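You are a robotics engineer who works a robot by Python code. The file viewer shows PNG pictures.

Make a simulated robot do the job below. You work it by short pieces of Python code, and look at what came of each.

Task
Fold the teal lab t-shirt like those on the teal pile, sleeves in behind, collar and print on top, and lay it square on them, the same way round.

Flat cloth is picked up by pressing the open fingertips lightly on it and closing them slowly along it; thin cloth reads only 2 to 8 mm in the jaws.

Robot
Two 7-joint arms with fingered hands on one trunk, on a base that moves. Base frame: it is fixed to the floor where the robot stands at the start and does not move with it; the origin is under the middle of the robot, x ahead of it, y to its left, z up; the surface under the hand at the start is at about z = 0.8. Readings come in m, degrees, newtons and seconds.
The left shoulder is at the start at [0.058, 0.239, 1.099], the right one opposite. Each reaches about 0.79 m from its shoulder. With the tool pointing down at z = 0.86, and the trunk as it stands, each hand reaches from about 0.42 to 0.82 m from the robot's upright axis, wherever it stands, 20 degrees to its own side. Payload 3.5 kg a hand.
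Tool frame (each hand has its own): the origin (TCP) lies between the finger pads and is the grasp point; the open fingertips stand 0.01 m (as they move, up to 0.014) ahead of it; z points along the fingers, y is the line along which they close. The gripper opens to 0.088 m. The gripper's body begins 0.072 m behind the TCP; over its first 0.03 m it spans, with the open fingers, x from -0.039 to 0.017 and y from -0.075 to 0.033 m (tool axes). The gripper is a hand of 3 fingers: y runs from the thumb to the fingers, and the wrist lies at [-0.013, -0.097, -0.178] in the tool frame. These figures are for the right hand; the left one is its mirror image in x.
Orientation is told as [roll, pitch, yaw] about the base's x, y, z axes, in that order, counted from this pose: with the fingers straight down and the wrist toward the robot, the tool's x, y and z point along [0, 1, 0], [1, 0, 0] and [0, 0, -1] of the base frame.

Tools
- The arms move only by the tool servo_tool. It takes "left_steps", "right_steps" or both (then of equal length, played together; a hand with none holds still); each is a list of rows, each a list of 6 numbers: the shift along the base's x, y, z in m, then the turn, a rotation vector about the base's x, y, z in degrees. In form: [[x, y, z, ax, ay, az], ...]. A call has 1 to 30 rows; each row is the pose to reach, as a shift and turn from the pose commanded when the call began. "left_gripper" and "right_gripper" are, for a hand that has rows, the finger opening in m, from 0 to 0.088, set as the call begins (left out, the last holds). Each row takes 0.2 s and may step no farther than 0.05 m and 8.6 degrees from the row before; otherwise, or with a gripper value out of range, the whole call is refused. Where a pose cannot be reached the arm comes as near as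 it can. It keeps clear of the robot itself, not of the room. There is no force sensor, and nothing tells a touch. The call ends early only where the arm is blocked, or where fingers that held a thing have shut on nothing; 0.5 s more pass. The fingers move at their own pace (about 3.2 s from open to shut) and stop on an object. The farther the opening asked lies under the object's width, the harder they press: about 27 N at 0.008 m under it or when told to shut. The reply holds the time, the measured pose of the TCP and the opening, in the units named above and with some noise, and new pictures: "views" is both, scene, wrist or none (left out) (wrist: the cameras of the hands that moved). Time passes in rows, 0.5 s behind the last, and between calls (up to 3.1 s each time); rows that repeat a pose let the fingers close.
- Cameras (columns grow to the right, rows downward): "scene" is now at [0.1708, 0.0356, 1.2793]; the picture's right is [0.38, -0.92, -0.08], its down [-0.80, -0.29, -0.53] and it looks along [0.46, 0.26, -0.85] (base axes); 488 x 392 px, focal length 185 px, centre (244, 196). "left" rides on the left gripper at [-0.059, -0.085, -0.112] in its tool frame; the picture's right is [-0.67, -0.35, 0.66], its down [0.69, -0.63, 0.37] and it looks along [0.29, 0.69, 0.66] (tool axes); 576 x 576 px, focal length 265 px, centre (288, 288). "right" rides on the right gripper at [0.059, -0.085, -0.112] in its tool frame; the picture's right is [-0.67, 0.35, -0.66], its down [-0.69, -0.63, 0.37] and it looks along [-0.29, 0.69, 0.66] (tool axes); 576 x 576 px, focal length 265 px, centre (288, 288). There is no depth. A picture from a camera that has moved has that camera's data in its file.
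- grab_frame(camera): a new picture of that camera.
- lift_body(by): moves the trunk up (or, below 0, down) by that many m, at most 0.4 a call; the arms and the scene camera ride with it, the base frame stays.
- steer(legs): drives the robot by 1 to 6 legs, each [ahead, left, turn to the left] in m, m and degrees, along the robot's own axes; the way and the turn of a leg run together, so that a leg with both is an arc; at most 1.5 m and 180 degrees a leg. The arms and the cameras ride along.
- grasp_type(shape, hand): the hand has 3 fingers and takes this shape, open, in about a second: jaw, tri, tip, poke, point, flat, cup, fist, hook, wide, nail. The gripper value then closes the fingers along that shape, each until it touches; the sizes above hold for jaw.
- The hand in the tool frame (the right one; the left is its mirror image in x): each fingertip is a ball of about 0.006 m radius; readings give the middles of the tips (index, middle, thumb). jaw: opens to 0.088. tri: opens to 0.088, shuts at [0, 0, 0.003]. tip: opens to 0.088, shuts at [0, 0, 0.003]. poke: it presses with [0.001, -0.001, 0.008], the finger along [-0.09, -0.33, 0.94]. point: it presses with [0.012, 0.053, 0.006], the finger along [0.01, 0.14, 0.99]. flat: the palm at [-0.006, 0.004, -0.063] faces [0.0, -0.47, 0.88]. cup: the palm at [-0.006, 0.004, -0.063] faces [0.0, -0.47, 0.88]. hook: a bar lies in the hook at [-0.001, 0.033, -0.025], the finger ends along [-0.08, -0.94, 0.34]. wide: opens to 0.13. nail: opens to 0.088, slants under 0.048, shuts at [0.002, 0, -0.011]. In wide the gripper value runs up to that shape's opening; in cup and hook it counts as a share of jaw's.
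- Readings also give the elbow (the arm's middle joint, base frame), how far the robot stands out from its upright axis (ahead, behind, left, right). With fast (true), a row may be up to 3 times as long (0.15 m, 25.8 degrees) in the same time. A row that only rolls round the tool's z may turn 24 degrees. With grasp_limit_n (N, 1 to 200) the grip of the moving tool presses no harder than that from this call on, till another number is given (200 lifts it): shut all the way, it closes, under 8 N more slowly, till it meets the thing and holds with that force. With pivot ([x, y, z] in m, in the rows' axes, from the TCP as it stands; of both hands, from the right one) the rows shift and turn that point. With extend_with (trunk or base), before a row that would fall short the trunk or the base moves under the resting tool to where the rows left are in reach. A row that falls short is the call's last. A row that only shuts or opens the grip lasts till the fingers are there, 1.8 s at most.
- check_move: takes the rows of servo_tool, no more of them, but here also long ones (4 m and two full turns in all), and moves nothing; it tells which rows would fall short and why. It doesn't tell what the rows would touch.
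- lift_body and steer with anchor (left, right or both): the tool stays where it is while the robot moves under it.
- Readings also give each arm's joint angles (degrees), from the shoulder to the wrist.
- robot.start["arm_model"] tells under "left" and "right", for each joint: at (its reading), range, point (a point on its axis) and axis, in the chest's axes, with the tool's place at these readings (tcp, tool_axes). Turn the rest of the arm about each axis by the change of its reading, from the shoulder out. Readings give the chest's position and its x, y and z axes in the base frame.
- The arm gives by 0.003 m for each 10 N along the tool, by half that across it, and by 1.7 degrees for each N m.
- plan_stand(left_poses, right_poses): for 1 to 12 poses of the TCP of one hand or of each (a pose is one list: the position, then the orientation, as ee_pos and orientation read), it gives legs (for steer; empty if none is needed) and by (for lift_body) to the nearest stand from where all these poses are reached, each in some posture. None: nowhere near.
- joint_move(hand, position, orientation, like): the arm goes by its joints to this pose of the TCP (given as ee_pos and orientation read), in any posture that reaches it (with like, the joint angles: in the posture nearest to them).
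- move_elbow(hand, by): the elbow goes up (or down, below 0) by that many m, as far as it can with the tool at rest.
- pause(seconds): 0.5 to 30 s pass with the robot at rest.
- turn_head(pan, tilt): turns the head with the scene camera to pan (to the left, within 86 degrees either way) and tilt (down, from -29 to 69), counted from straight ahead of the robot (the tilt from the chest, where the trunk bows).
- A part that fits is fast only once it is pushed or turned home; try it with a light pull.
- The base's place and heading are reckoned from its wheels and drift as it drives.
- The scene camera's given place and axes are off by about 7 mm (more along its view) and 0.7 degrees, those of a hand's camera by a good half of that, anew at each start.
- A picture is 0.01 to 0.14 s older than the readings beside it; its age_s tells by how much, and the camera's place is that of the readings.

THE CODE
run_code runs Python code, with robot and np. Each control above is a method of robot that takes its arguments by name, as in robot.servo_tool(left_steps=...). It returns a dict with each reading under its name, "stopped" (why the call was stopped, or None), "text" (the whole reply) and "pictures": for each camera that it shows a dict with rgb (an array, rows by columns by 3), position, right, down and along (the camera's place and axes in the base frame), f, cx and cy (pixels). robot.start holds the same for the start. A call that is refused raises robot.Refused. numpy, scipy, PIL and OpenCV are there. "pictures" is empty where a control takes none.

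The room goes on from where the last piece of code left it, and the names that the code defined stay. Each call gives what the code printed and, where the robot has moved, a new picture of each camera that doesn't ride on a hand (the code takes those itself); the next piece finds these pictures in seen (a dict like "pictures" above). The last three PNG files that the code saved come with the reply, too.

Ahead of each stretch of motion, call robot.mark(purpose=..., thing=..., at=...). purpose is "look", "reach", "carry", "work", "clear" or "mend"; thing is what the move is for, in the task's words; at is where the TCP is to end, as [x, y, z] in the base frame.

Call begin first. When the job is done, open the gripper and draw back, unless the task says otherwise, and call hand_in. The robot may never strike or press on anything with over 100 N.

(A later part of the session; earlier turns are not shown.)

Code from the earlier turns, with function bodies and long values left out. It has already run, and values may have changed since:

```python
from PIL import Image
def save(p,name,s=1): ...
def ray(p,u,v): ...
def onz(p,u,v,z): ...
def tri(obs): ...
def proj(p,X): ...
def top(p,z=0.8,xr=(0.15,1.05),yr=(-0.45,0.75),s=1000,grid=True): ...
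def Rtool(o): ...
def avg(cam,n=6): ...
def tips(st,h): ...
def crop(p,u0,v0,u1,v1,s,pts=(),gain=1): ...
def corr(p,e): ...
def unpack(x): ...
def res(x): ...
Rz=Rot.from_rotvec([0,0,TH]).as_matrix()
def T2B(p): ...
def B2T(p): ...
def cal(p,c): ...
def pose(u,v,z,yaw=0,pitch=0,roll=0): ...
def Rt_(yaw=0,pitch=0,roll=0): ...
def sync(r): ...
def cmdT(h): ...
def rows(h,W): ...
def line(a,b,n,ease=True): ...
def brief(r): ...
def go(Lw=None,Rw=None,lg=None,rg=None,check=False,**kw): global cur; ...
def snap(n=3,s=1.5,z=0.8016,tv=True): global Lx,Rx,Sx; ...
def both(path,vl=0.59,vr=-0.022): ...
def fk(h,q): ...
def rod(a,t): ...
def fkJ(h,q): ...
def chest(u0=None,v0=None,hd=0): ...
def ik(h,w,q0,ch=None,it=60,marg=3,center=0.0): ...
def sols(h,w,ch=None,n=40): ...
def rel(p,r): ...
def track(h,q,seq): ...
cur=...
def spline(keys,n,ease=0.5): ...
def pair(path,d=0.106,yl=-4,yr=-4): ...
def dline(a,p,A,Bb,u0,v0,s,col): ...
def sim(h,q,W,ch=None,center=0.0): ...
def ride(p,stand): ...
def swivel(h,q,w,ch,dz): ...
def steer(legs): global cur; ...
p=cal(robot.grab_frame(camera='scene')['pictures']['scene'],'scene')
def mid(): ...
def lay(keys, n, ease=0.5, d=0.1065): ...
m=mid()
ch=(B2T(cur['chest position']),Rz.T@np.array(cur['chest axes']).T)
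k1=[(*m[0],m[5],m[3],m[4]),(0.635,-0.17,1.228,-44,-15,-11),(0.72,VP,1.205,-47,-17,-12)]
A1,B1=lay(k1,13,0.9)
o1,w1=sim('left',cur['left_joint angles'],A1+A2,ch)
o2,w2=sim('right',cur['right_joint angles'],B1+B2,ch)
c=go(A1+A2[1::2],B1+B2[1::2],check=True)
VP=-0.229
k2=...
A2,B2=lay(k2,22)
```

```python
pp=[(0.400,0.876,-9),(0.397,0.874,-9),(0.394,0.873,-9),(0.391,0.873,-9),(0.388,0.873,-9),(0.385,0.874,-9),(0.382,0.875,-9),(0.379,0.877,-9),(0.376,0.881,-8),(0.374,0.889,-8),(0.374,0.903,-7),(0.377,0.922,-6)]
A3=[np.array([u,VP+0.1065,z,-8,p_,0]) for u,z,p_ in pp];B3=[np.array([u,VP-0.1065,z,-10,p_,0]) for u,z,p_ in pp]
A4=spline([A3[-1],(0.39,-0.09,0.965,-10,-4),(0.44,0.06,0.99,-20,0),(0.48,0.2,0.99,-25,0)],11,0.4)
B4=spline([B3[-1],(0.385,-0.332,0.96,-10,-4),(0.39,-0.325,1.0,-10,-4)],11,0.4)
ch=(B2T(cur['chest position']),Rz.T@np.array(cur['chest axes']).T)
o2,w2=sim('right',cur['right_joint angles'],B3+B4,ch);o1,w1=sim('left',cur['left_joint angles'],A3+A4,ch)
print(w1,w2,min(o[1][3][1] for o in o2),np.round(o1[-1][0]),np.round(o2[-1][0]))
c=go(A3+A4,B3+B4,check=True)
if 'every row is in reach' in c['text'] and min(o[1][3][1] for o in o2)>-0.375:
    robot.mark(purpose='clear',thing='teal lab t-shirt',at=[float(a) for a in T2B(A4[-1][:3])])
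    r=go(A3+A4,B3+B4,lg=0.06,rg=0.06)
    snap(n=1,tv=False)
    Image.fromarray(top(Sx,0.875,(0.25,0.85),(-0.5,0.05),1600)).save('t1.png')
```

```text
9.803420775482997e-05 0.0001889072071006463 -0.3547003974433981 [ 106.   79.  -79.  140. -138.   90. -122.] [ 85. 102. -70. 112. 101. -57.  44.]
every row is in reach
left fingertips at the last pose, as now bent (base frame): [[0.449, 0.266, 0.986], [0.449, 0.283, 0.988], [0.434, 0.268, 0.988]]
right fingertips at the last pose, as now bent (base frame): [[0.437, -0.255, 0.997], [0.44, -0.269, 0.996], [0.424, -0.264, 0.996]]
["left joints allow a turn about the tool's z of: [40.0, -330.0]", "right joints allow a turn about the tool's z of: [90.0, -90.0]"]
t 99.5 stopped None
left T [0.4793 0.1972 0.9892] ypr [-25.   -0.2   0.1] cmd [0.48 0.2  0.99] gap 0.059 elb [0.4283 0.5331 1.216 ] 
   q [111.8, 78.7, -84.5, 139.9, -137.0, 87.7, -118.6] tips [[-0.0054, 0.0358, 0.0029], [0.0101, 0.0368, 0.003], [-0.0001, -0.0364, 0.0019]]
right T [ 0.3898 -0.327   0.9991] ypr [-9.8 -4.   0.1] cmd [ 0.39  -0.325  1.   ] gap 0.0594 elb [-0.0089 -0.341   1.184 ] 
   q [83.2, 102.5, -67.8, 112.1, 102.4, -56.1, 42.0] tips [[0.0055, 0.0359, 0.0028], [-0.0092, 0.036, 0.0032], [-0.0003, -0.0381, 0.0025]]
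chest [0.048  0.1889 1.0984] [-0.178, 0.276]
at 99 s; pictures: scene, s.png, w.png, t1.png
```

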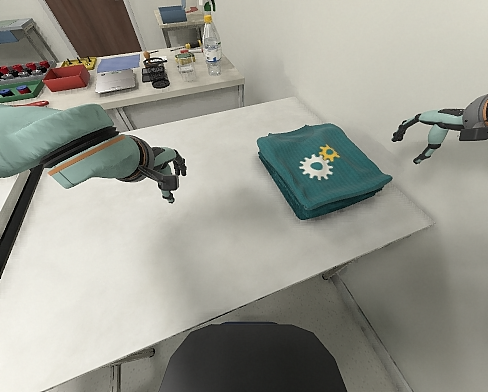

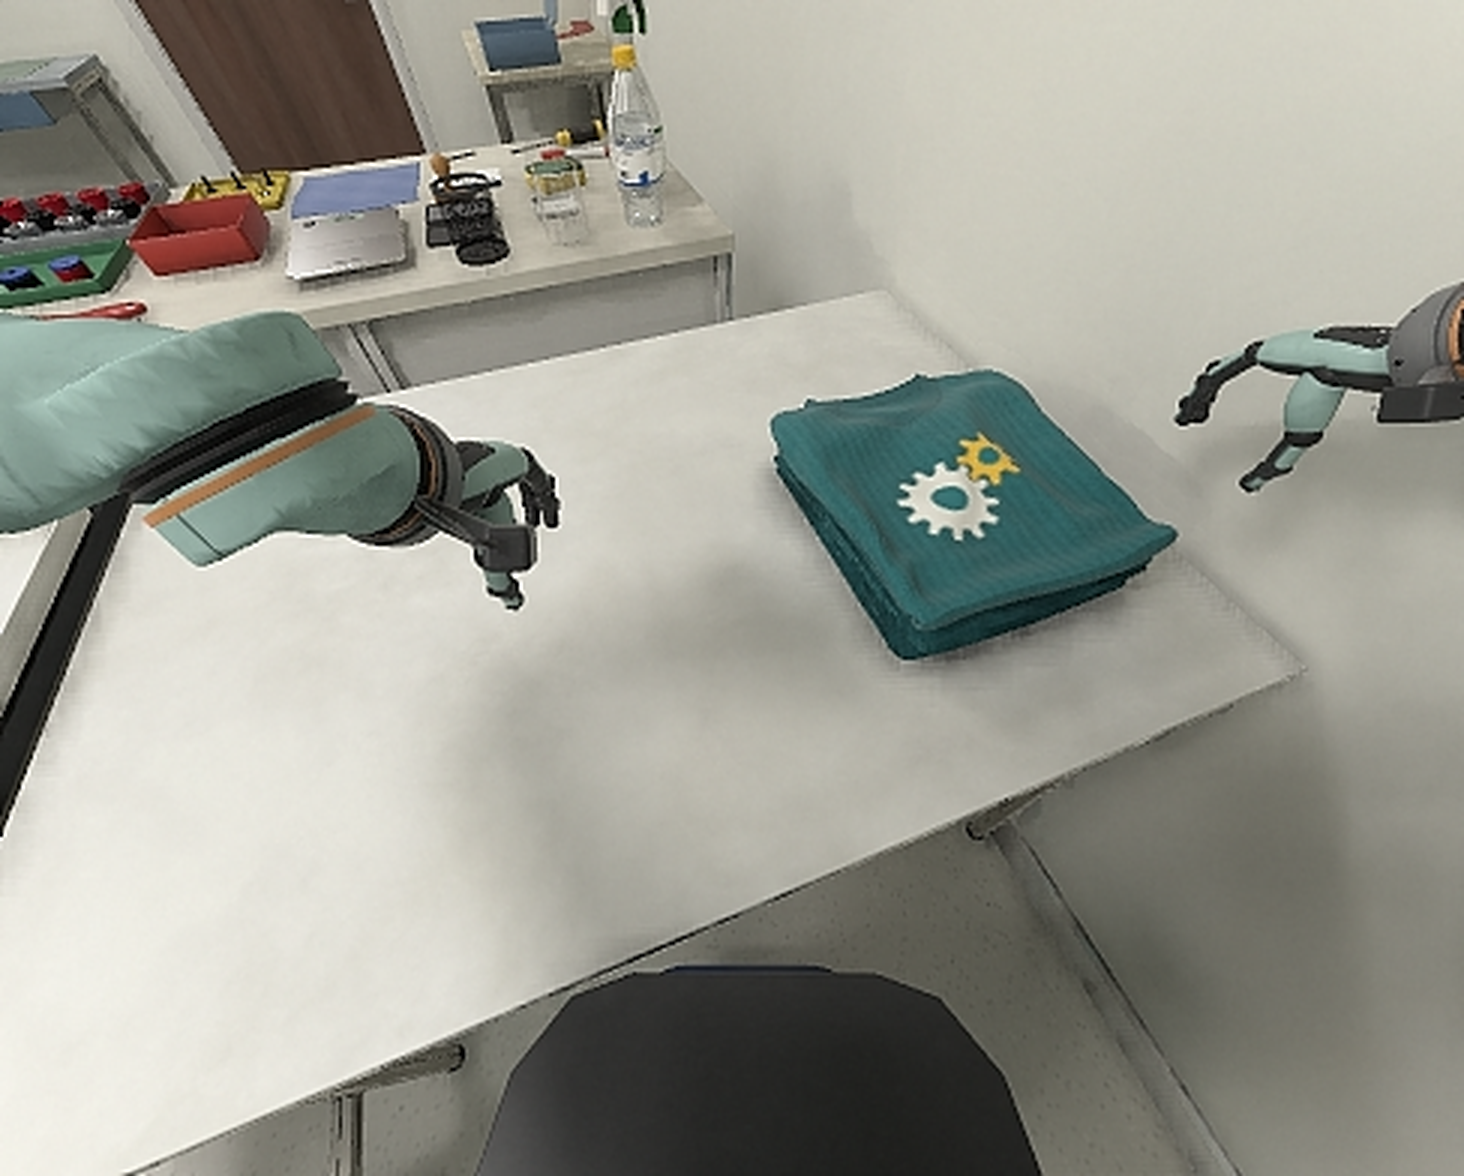

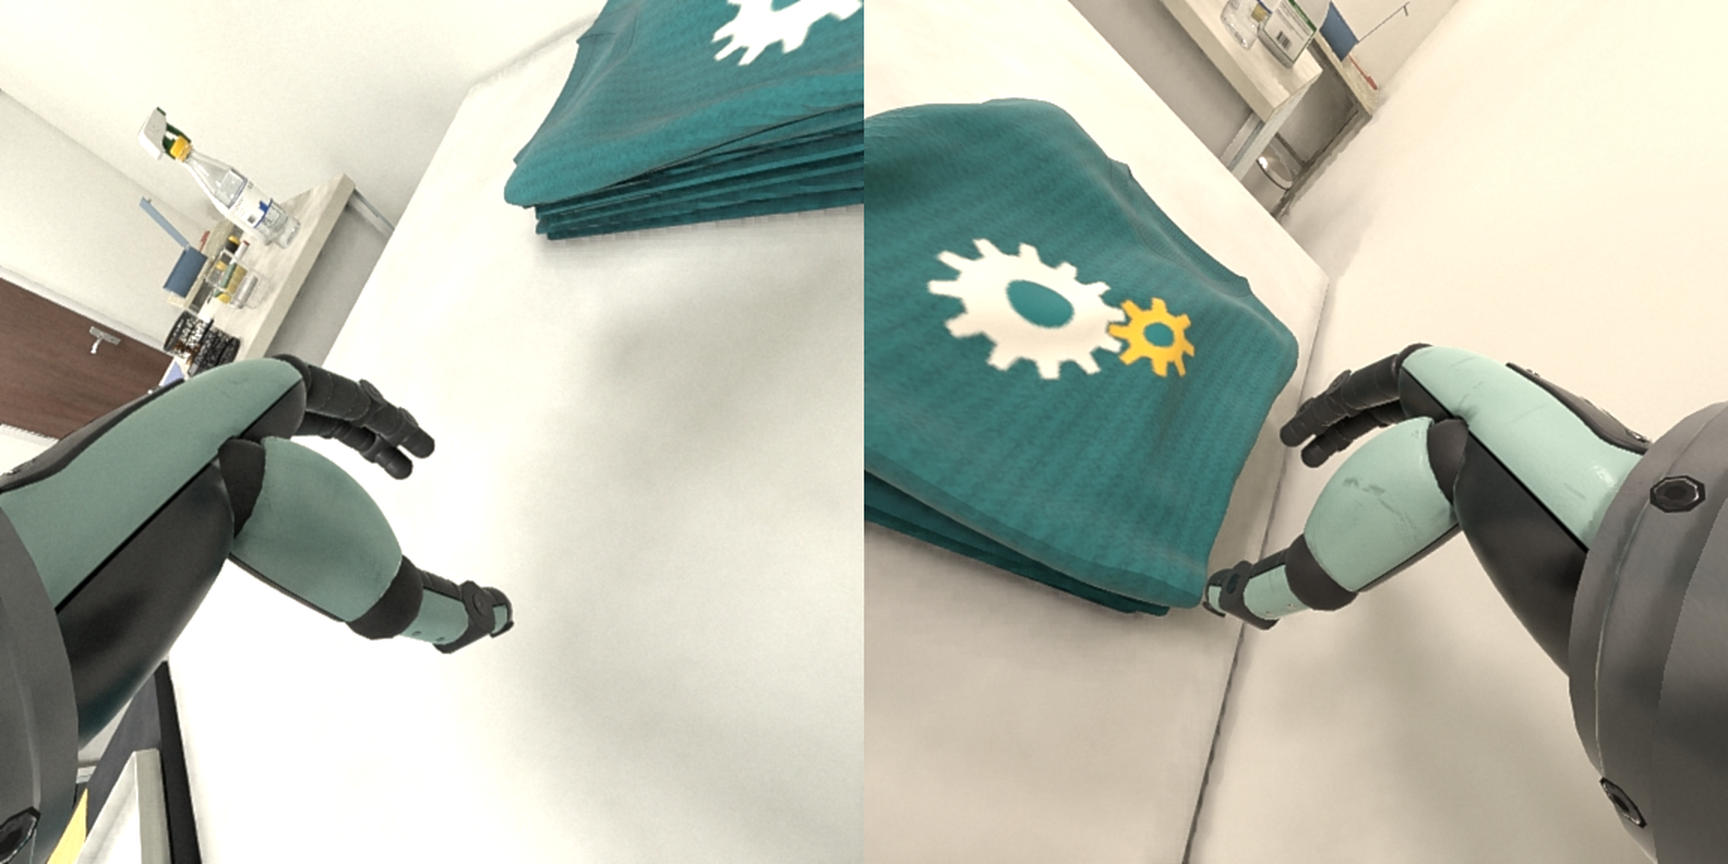

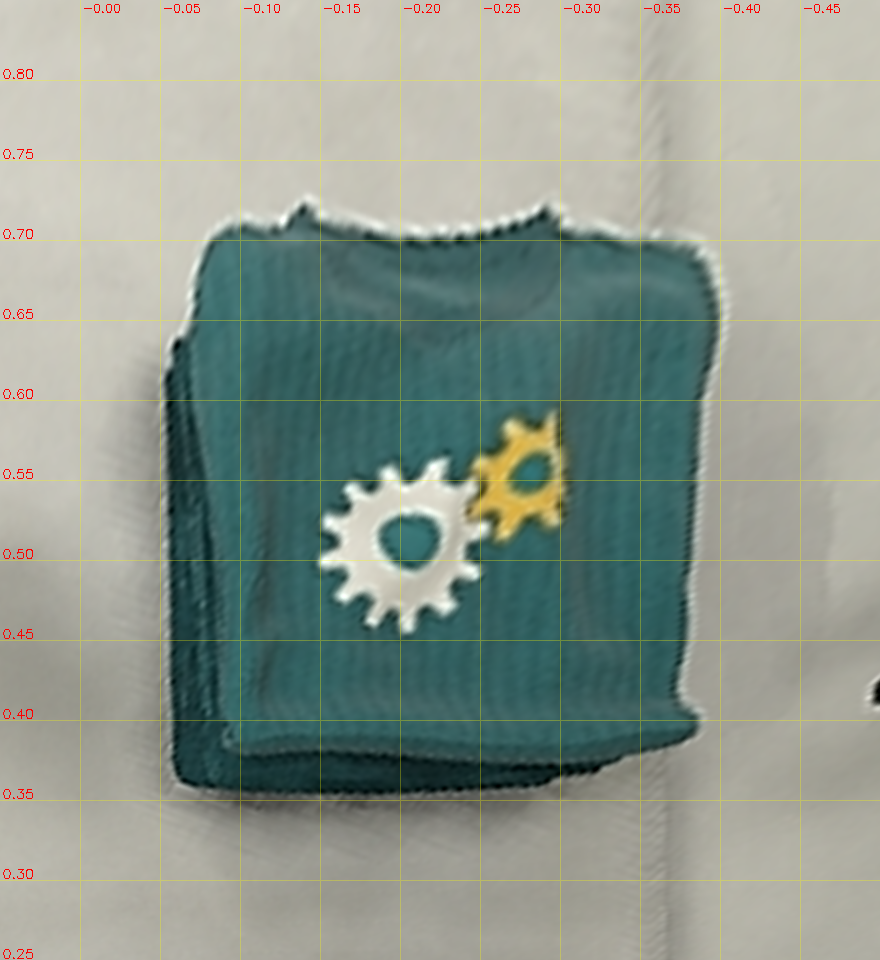

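```python
snap(n=5,tv=False)
print('ygear',tri([(Sx,987/3,459/3),(Rx,(1160-864)/1.5,334/1.5)]))
print('gear',tri([(Sx,950/3,498/3),(Rx,(1040-864)/1.5,303/1.5)]))
print('neckL',tri([(Sx,808/3,399/3),(Rx,(1126-864)/1.5,164/1.5),(Lx,514/1.5,158/1.5)]))
print('neckR',tri([(Sx,919/3,375/3),(Rx,(1244-864)/1.5,277/1.5),(Lx,578/1.5,40/1.5)]))
print('near right',tri([(Sx,1176/3,536/3),(Rx,(1200-864)/1.5,602/1.5)]))
print('far left',tri([(Sx,775/3,420/3),(Lx,506/1.5,192/1.5),(Rx,(1035-864)/1.5,99/1.5)]))
print('far right',tri([(Sx,1005/3,375/3),(Rx,(1296-864)/1.5,345/1.5)]))
Image.fromarray(crop(Sx,245,110,405,230,8,gain=1.5)).save('s.png')
Image.fromarray(crop(Lx,320,0,576,180,5,gain=1.5)).save('w.png')
Image.fromarray(crop(Rx,0,50,310,430,3,gain=1.5)).save('t1.png')
```

```text
ygear (array([ 0.5407, -0.2643,  0.8893]), [np.float64(0.001809757940972292), np.float64(0.001809757940972446)])
gear (array([ 0.5066, -0.1994,  0.882 ]), [np.float64(0.0005460329663999487), np.float64(0.0005460329663998708)])
neckL (array([ 0.7382, -0.147 ,  0.862 ]), [np.float64(0.0010874833659564654), np.float64(0.0003183204830325563), np.float64(0.0009397535777917038)])
neckR (array([ 0.7352, -0.3017,  0.8617]), [np.float64(0.004183556516368302), np.float64(0.0017991852041038753), np.float64(0.0031605177911691036)])
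near right (array([ 0.3868, -0.37  ,  0.8835]), [np.float64(0.0007450090220255479), np.float64(0.0007450090220254633)])
far left (array([ 0.6948, -0.0815,  0.8767]), [np.float64(0.002879189114412195), np.float64(0.003132661967404395), np.float64(0.004118036260204339)])
far right (array([ 0.6648, -0.3784,  0.8866]), [np.float64(7.475763202934469e-05), np.float64(7.475763202951011e-05)])
at 99 s; pictures: s.png, w.png, t1.png
```

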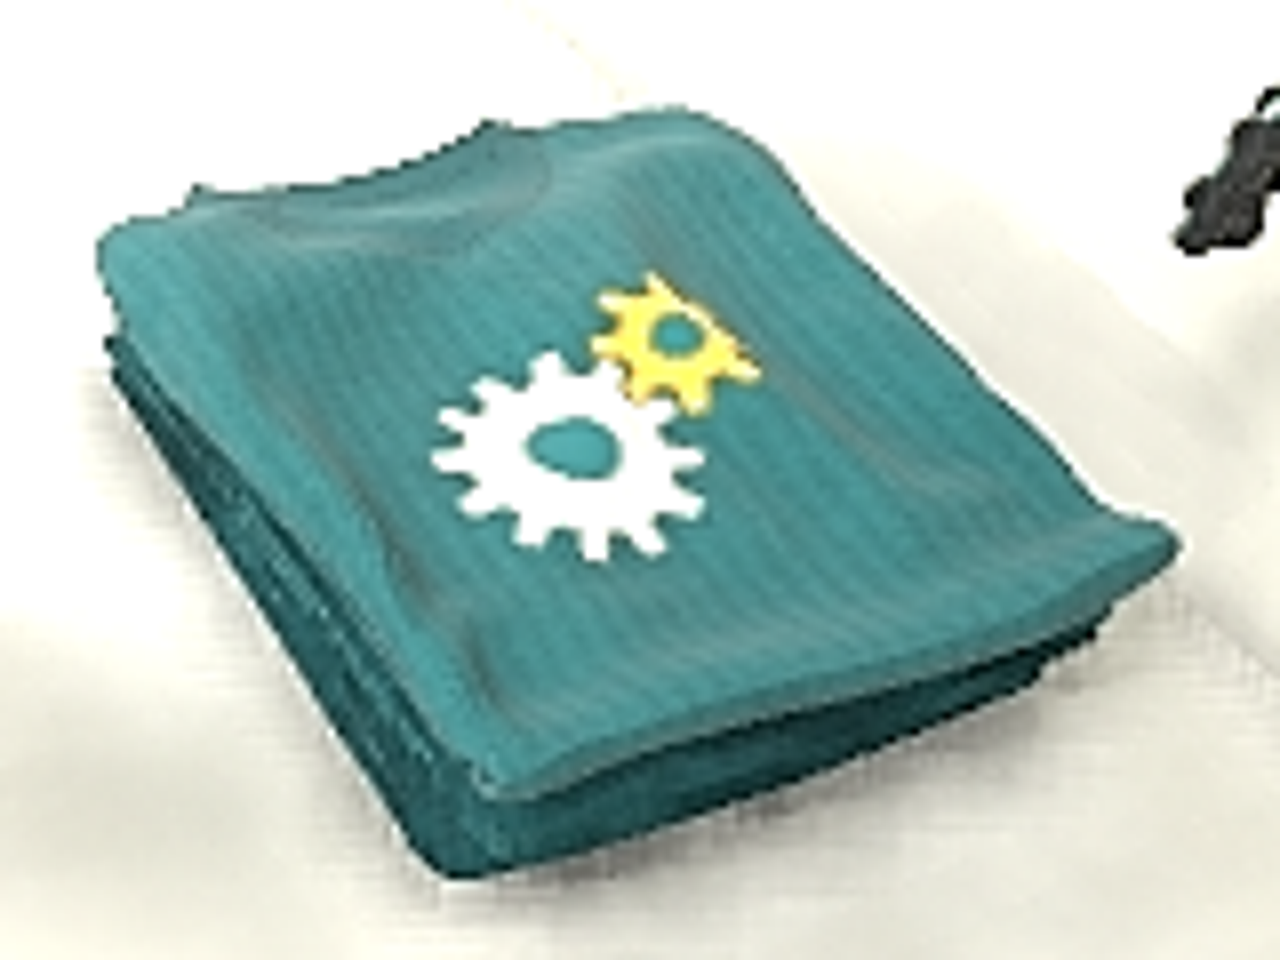

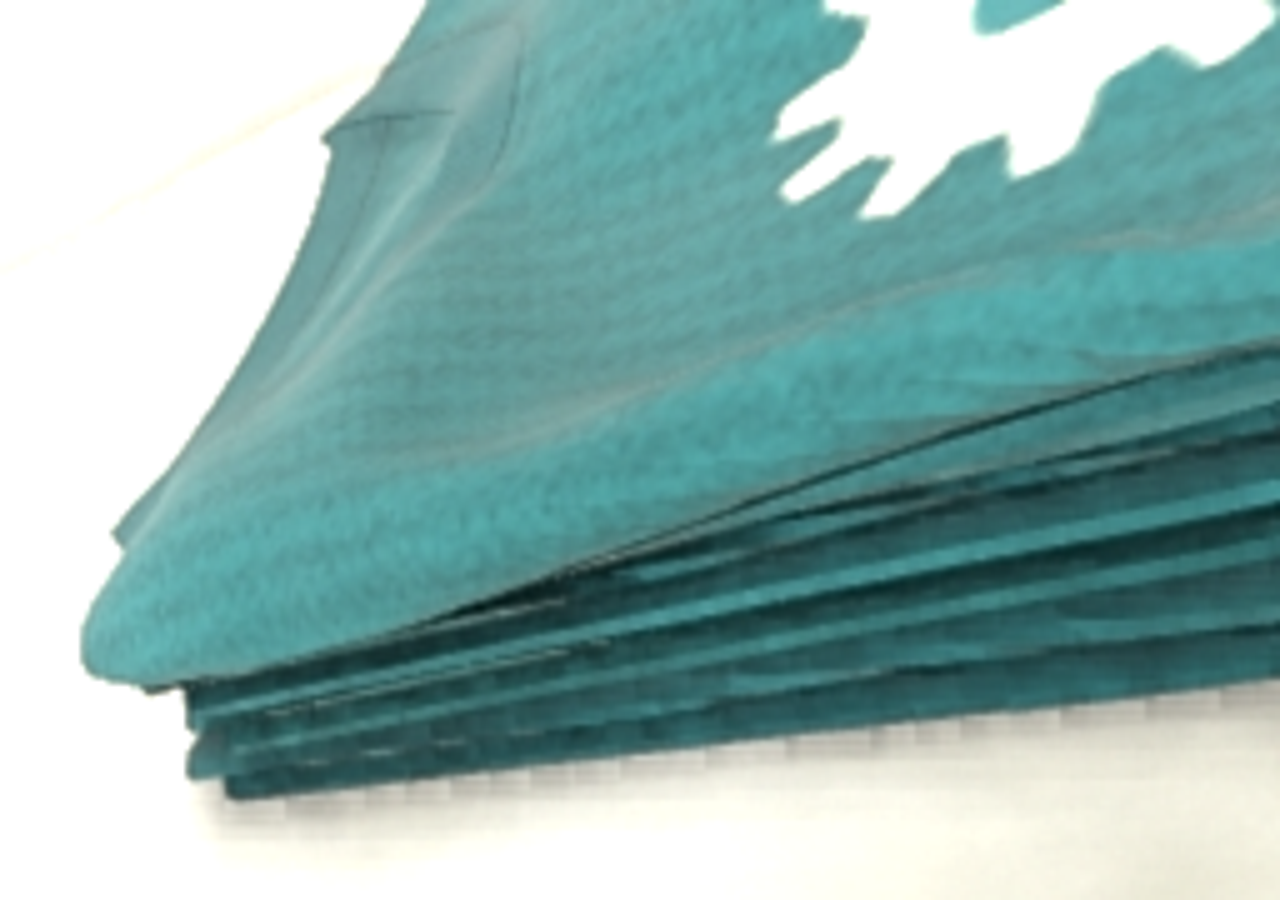

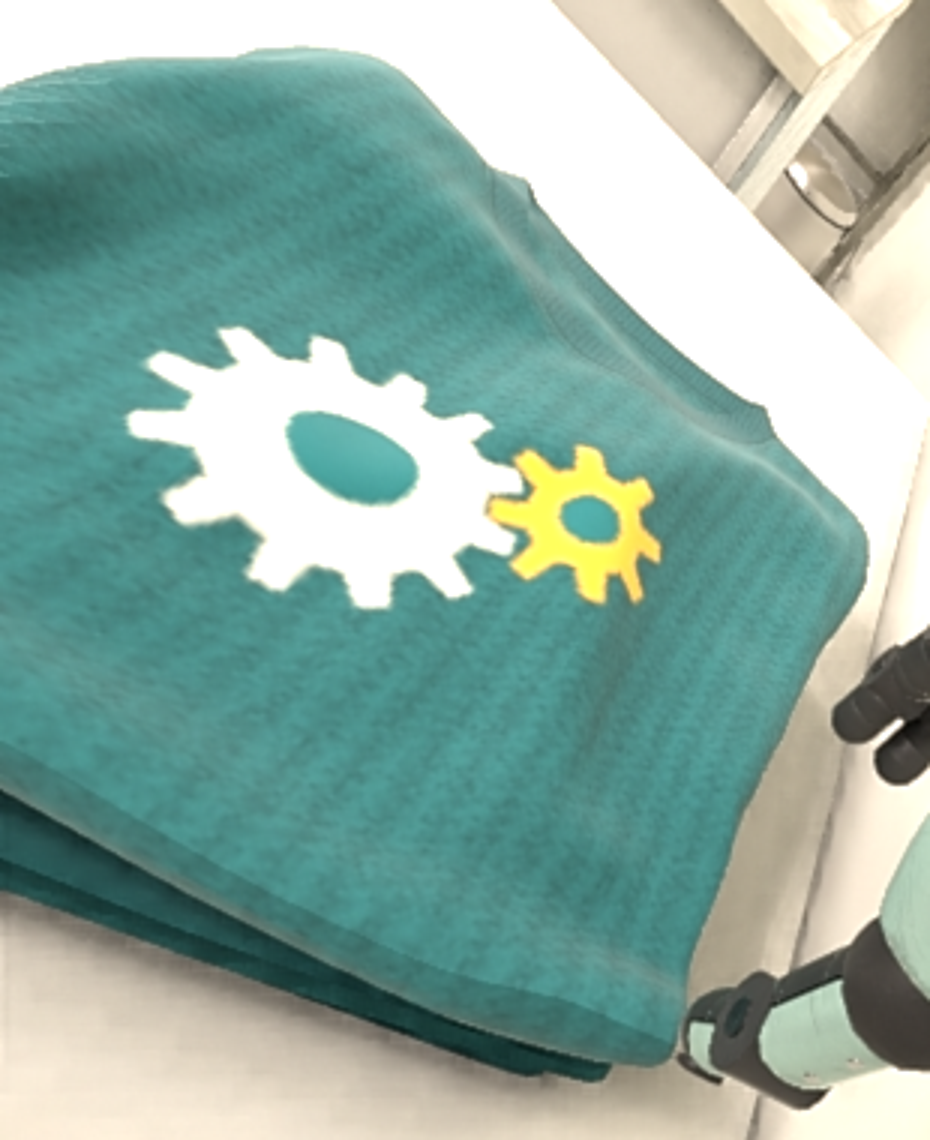

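```python
B5=line(cmdT('right'),(0.36,-0.27,1.07,-15,0),7);A5=line(cmdT('left'),(0.48,0.23,1.01,-25,0),7)
o2,w2=sim('right',cur['right_joint angles'],B5,ch);print(w2,min(o[1][3][1] for o in o2))
c=go(A5,B5,check=True)
if 'every row is in reach' in c['text'] and min(o[1][3][1] for o in o2)>-0.37:
    robot.mark(purpose='clear',thing='teal lab t-shirt',at=[float(a) for a in T2B(B5[-1][:3])])
    r=go(A5,B5,lg=0.088,rg=0.088)
    snap(n=1,tv=False)
```

```text
3.4209728804747957e-06 -0.3452988742621409
every row is in reach
left fingertips at the last pose, as now bent (base frame): [[0.47, 0.287, 1.007], [0.474, 0.302, 1.007], [0.401, 0.312, 1.008]]
right fingertips at the last pose, as now bent (base frame): [[0.435, -0.21, 1.067], [0.433, -0.224, 1.067], [0.362, -0.207, 1.068]]
["left joints allow a turn about the tool's z of: [30.0, -340.0]", "right joints allow a turn about the tool's z of: [100.0, -70.0]"]
t 102.1 stopped None
left T [0.4796 0.228  1.0099] ypr [-25.   -0.2   0. ] cmd [0.48 0.23 1.01] gap 0.088 elb [0.4015 0.5678 1.22  ] 
   q [113.0, 86.8, -82.5, 141.8, -131.2, 86.3, -124.4] tips [[-0.0048, 0.0487, 0.0015], [0.0098, 0.0505, 0.0034], [-0.0006, -0.0508, 0.0012]]
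right T [ 0.359  -0.2721  1.0694] ypr [-15.2   0.    0.2] cmd [ 0.36 -0.27  1.07] gap 0.087 elb [-0.0132 -0.3362  1.201 ] 
   q [93.6, 103.6, -61.6, 119.8, 113.8, -80.1, 62.3] tips [[0.0049, 0.0474, 0.0032], [-0.0093, 0.0484, 0.0038], [-0.0005, -0.0497, 0.0007]]
chest [0.0476 0.1895 1.0984] [-0.178, 0.276]
at 102 s; pictures: scene, s.png, w.png
```

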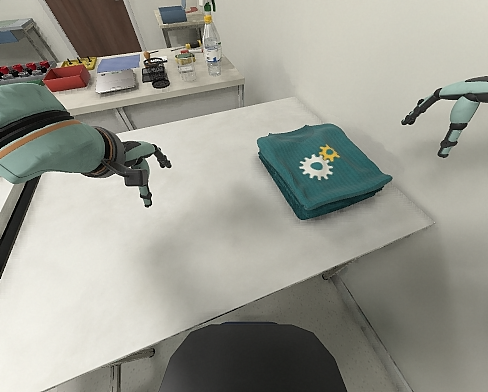

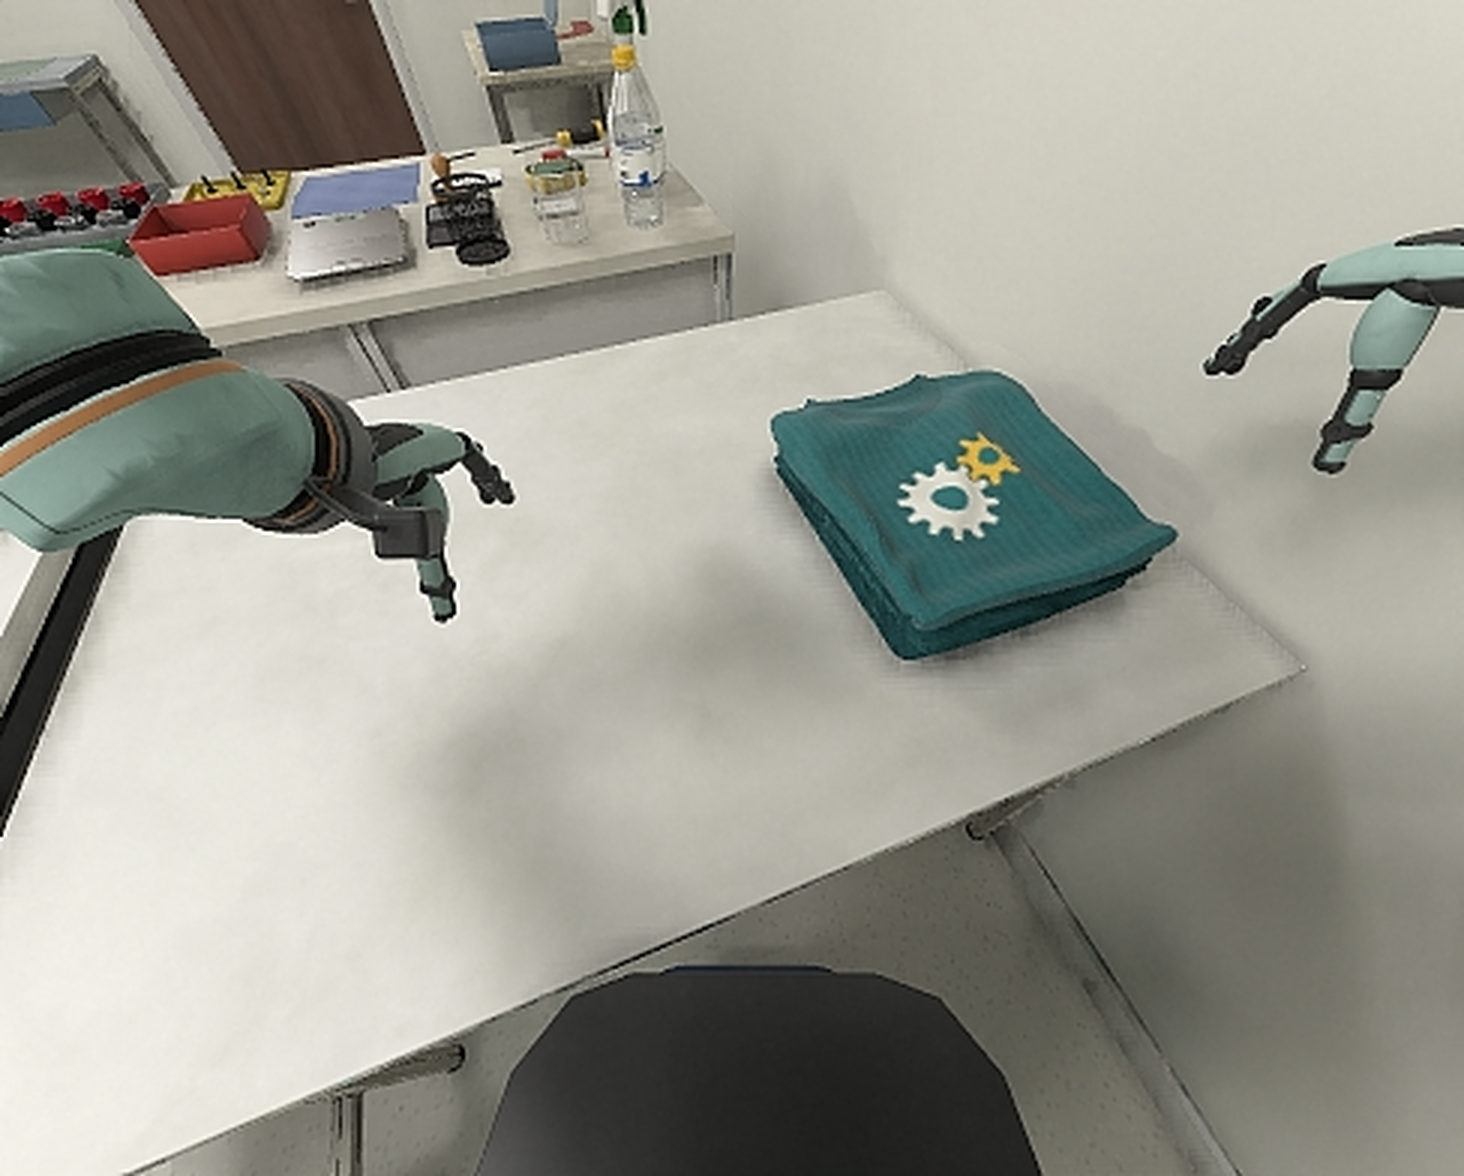

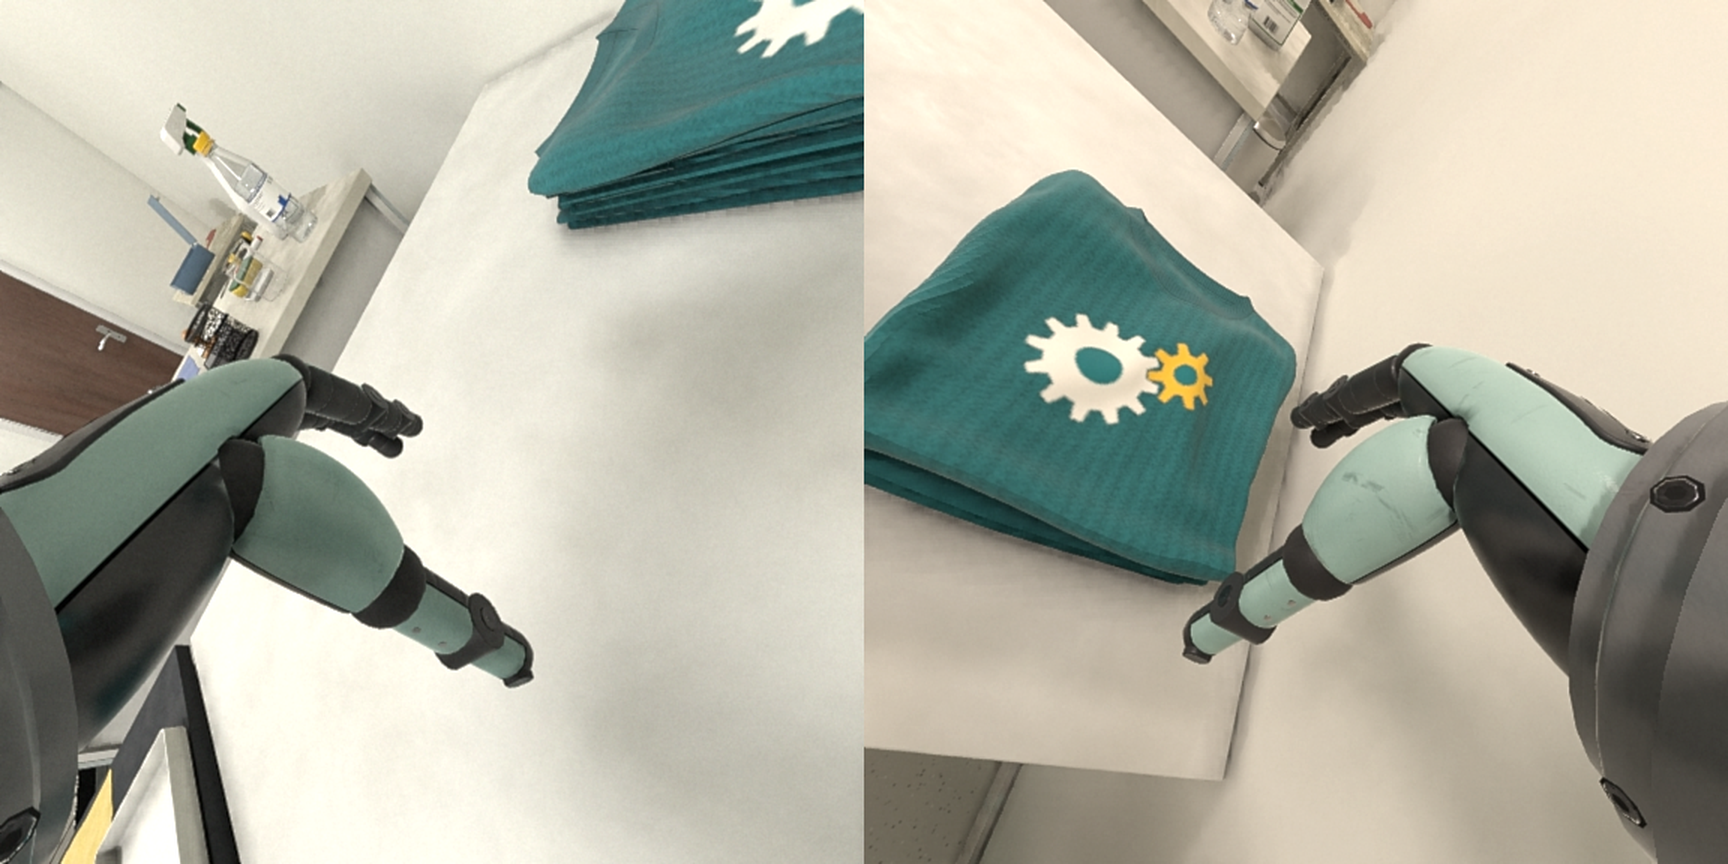

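Request:
hand_in()

```text
Handed in.
```

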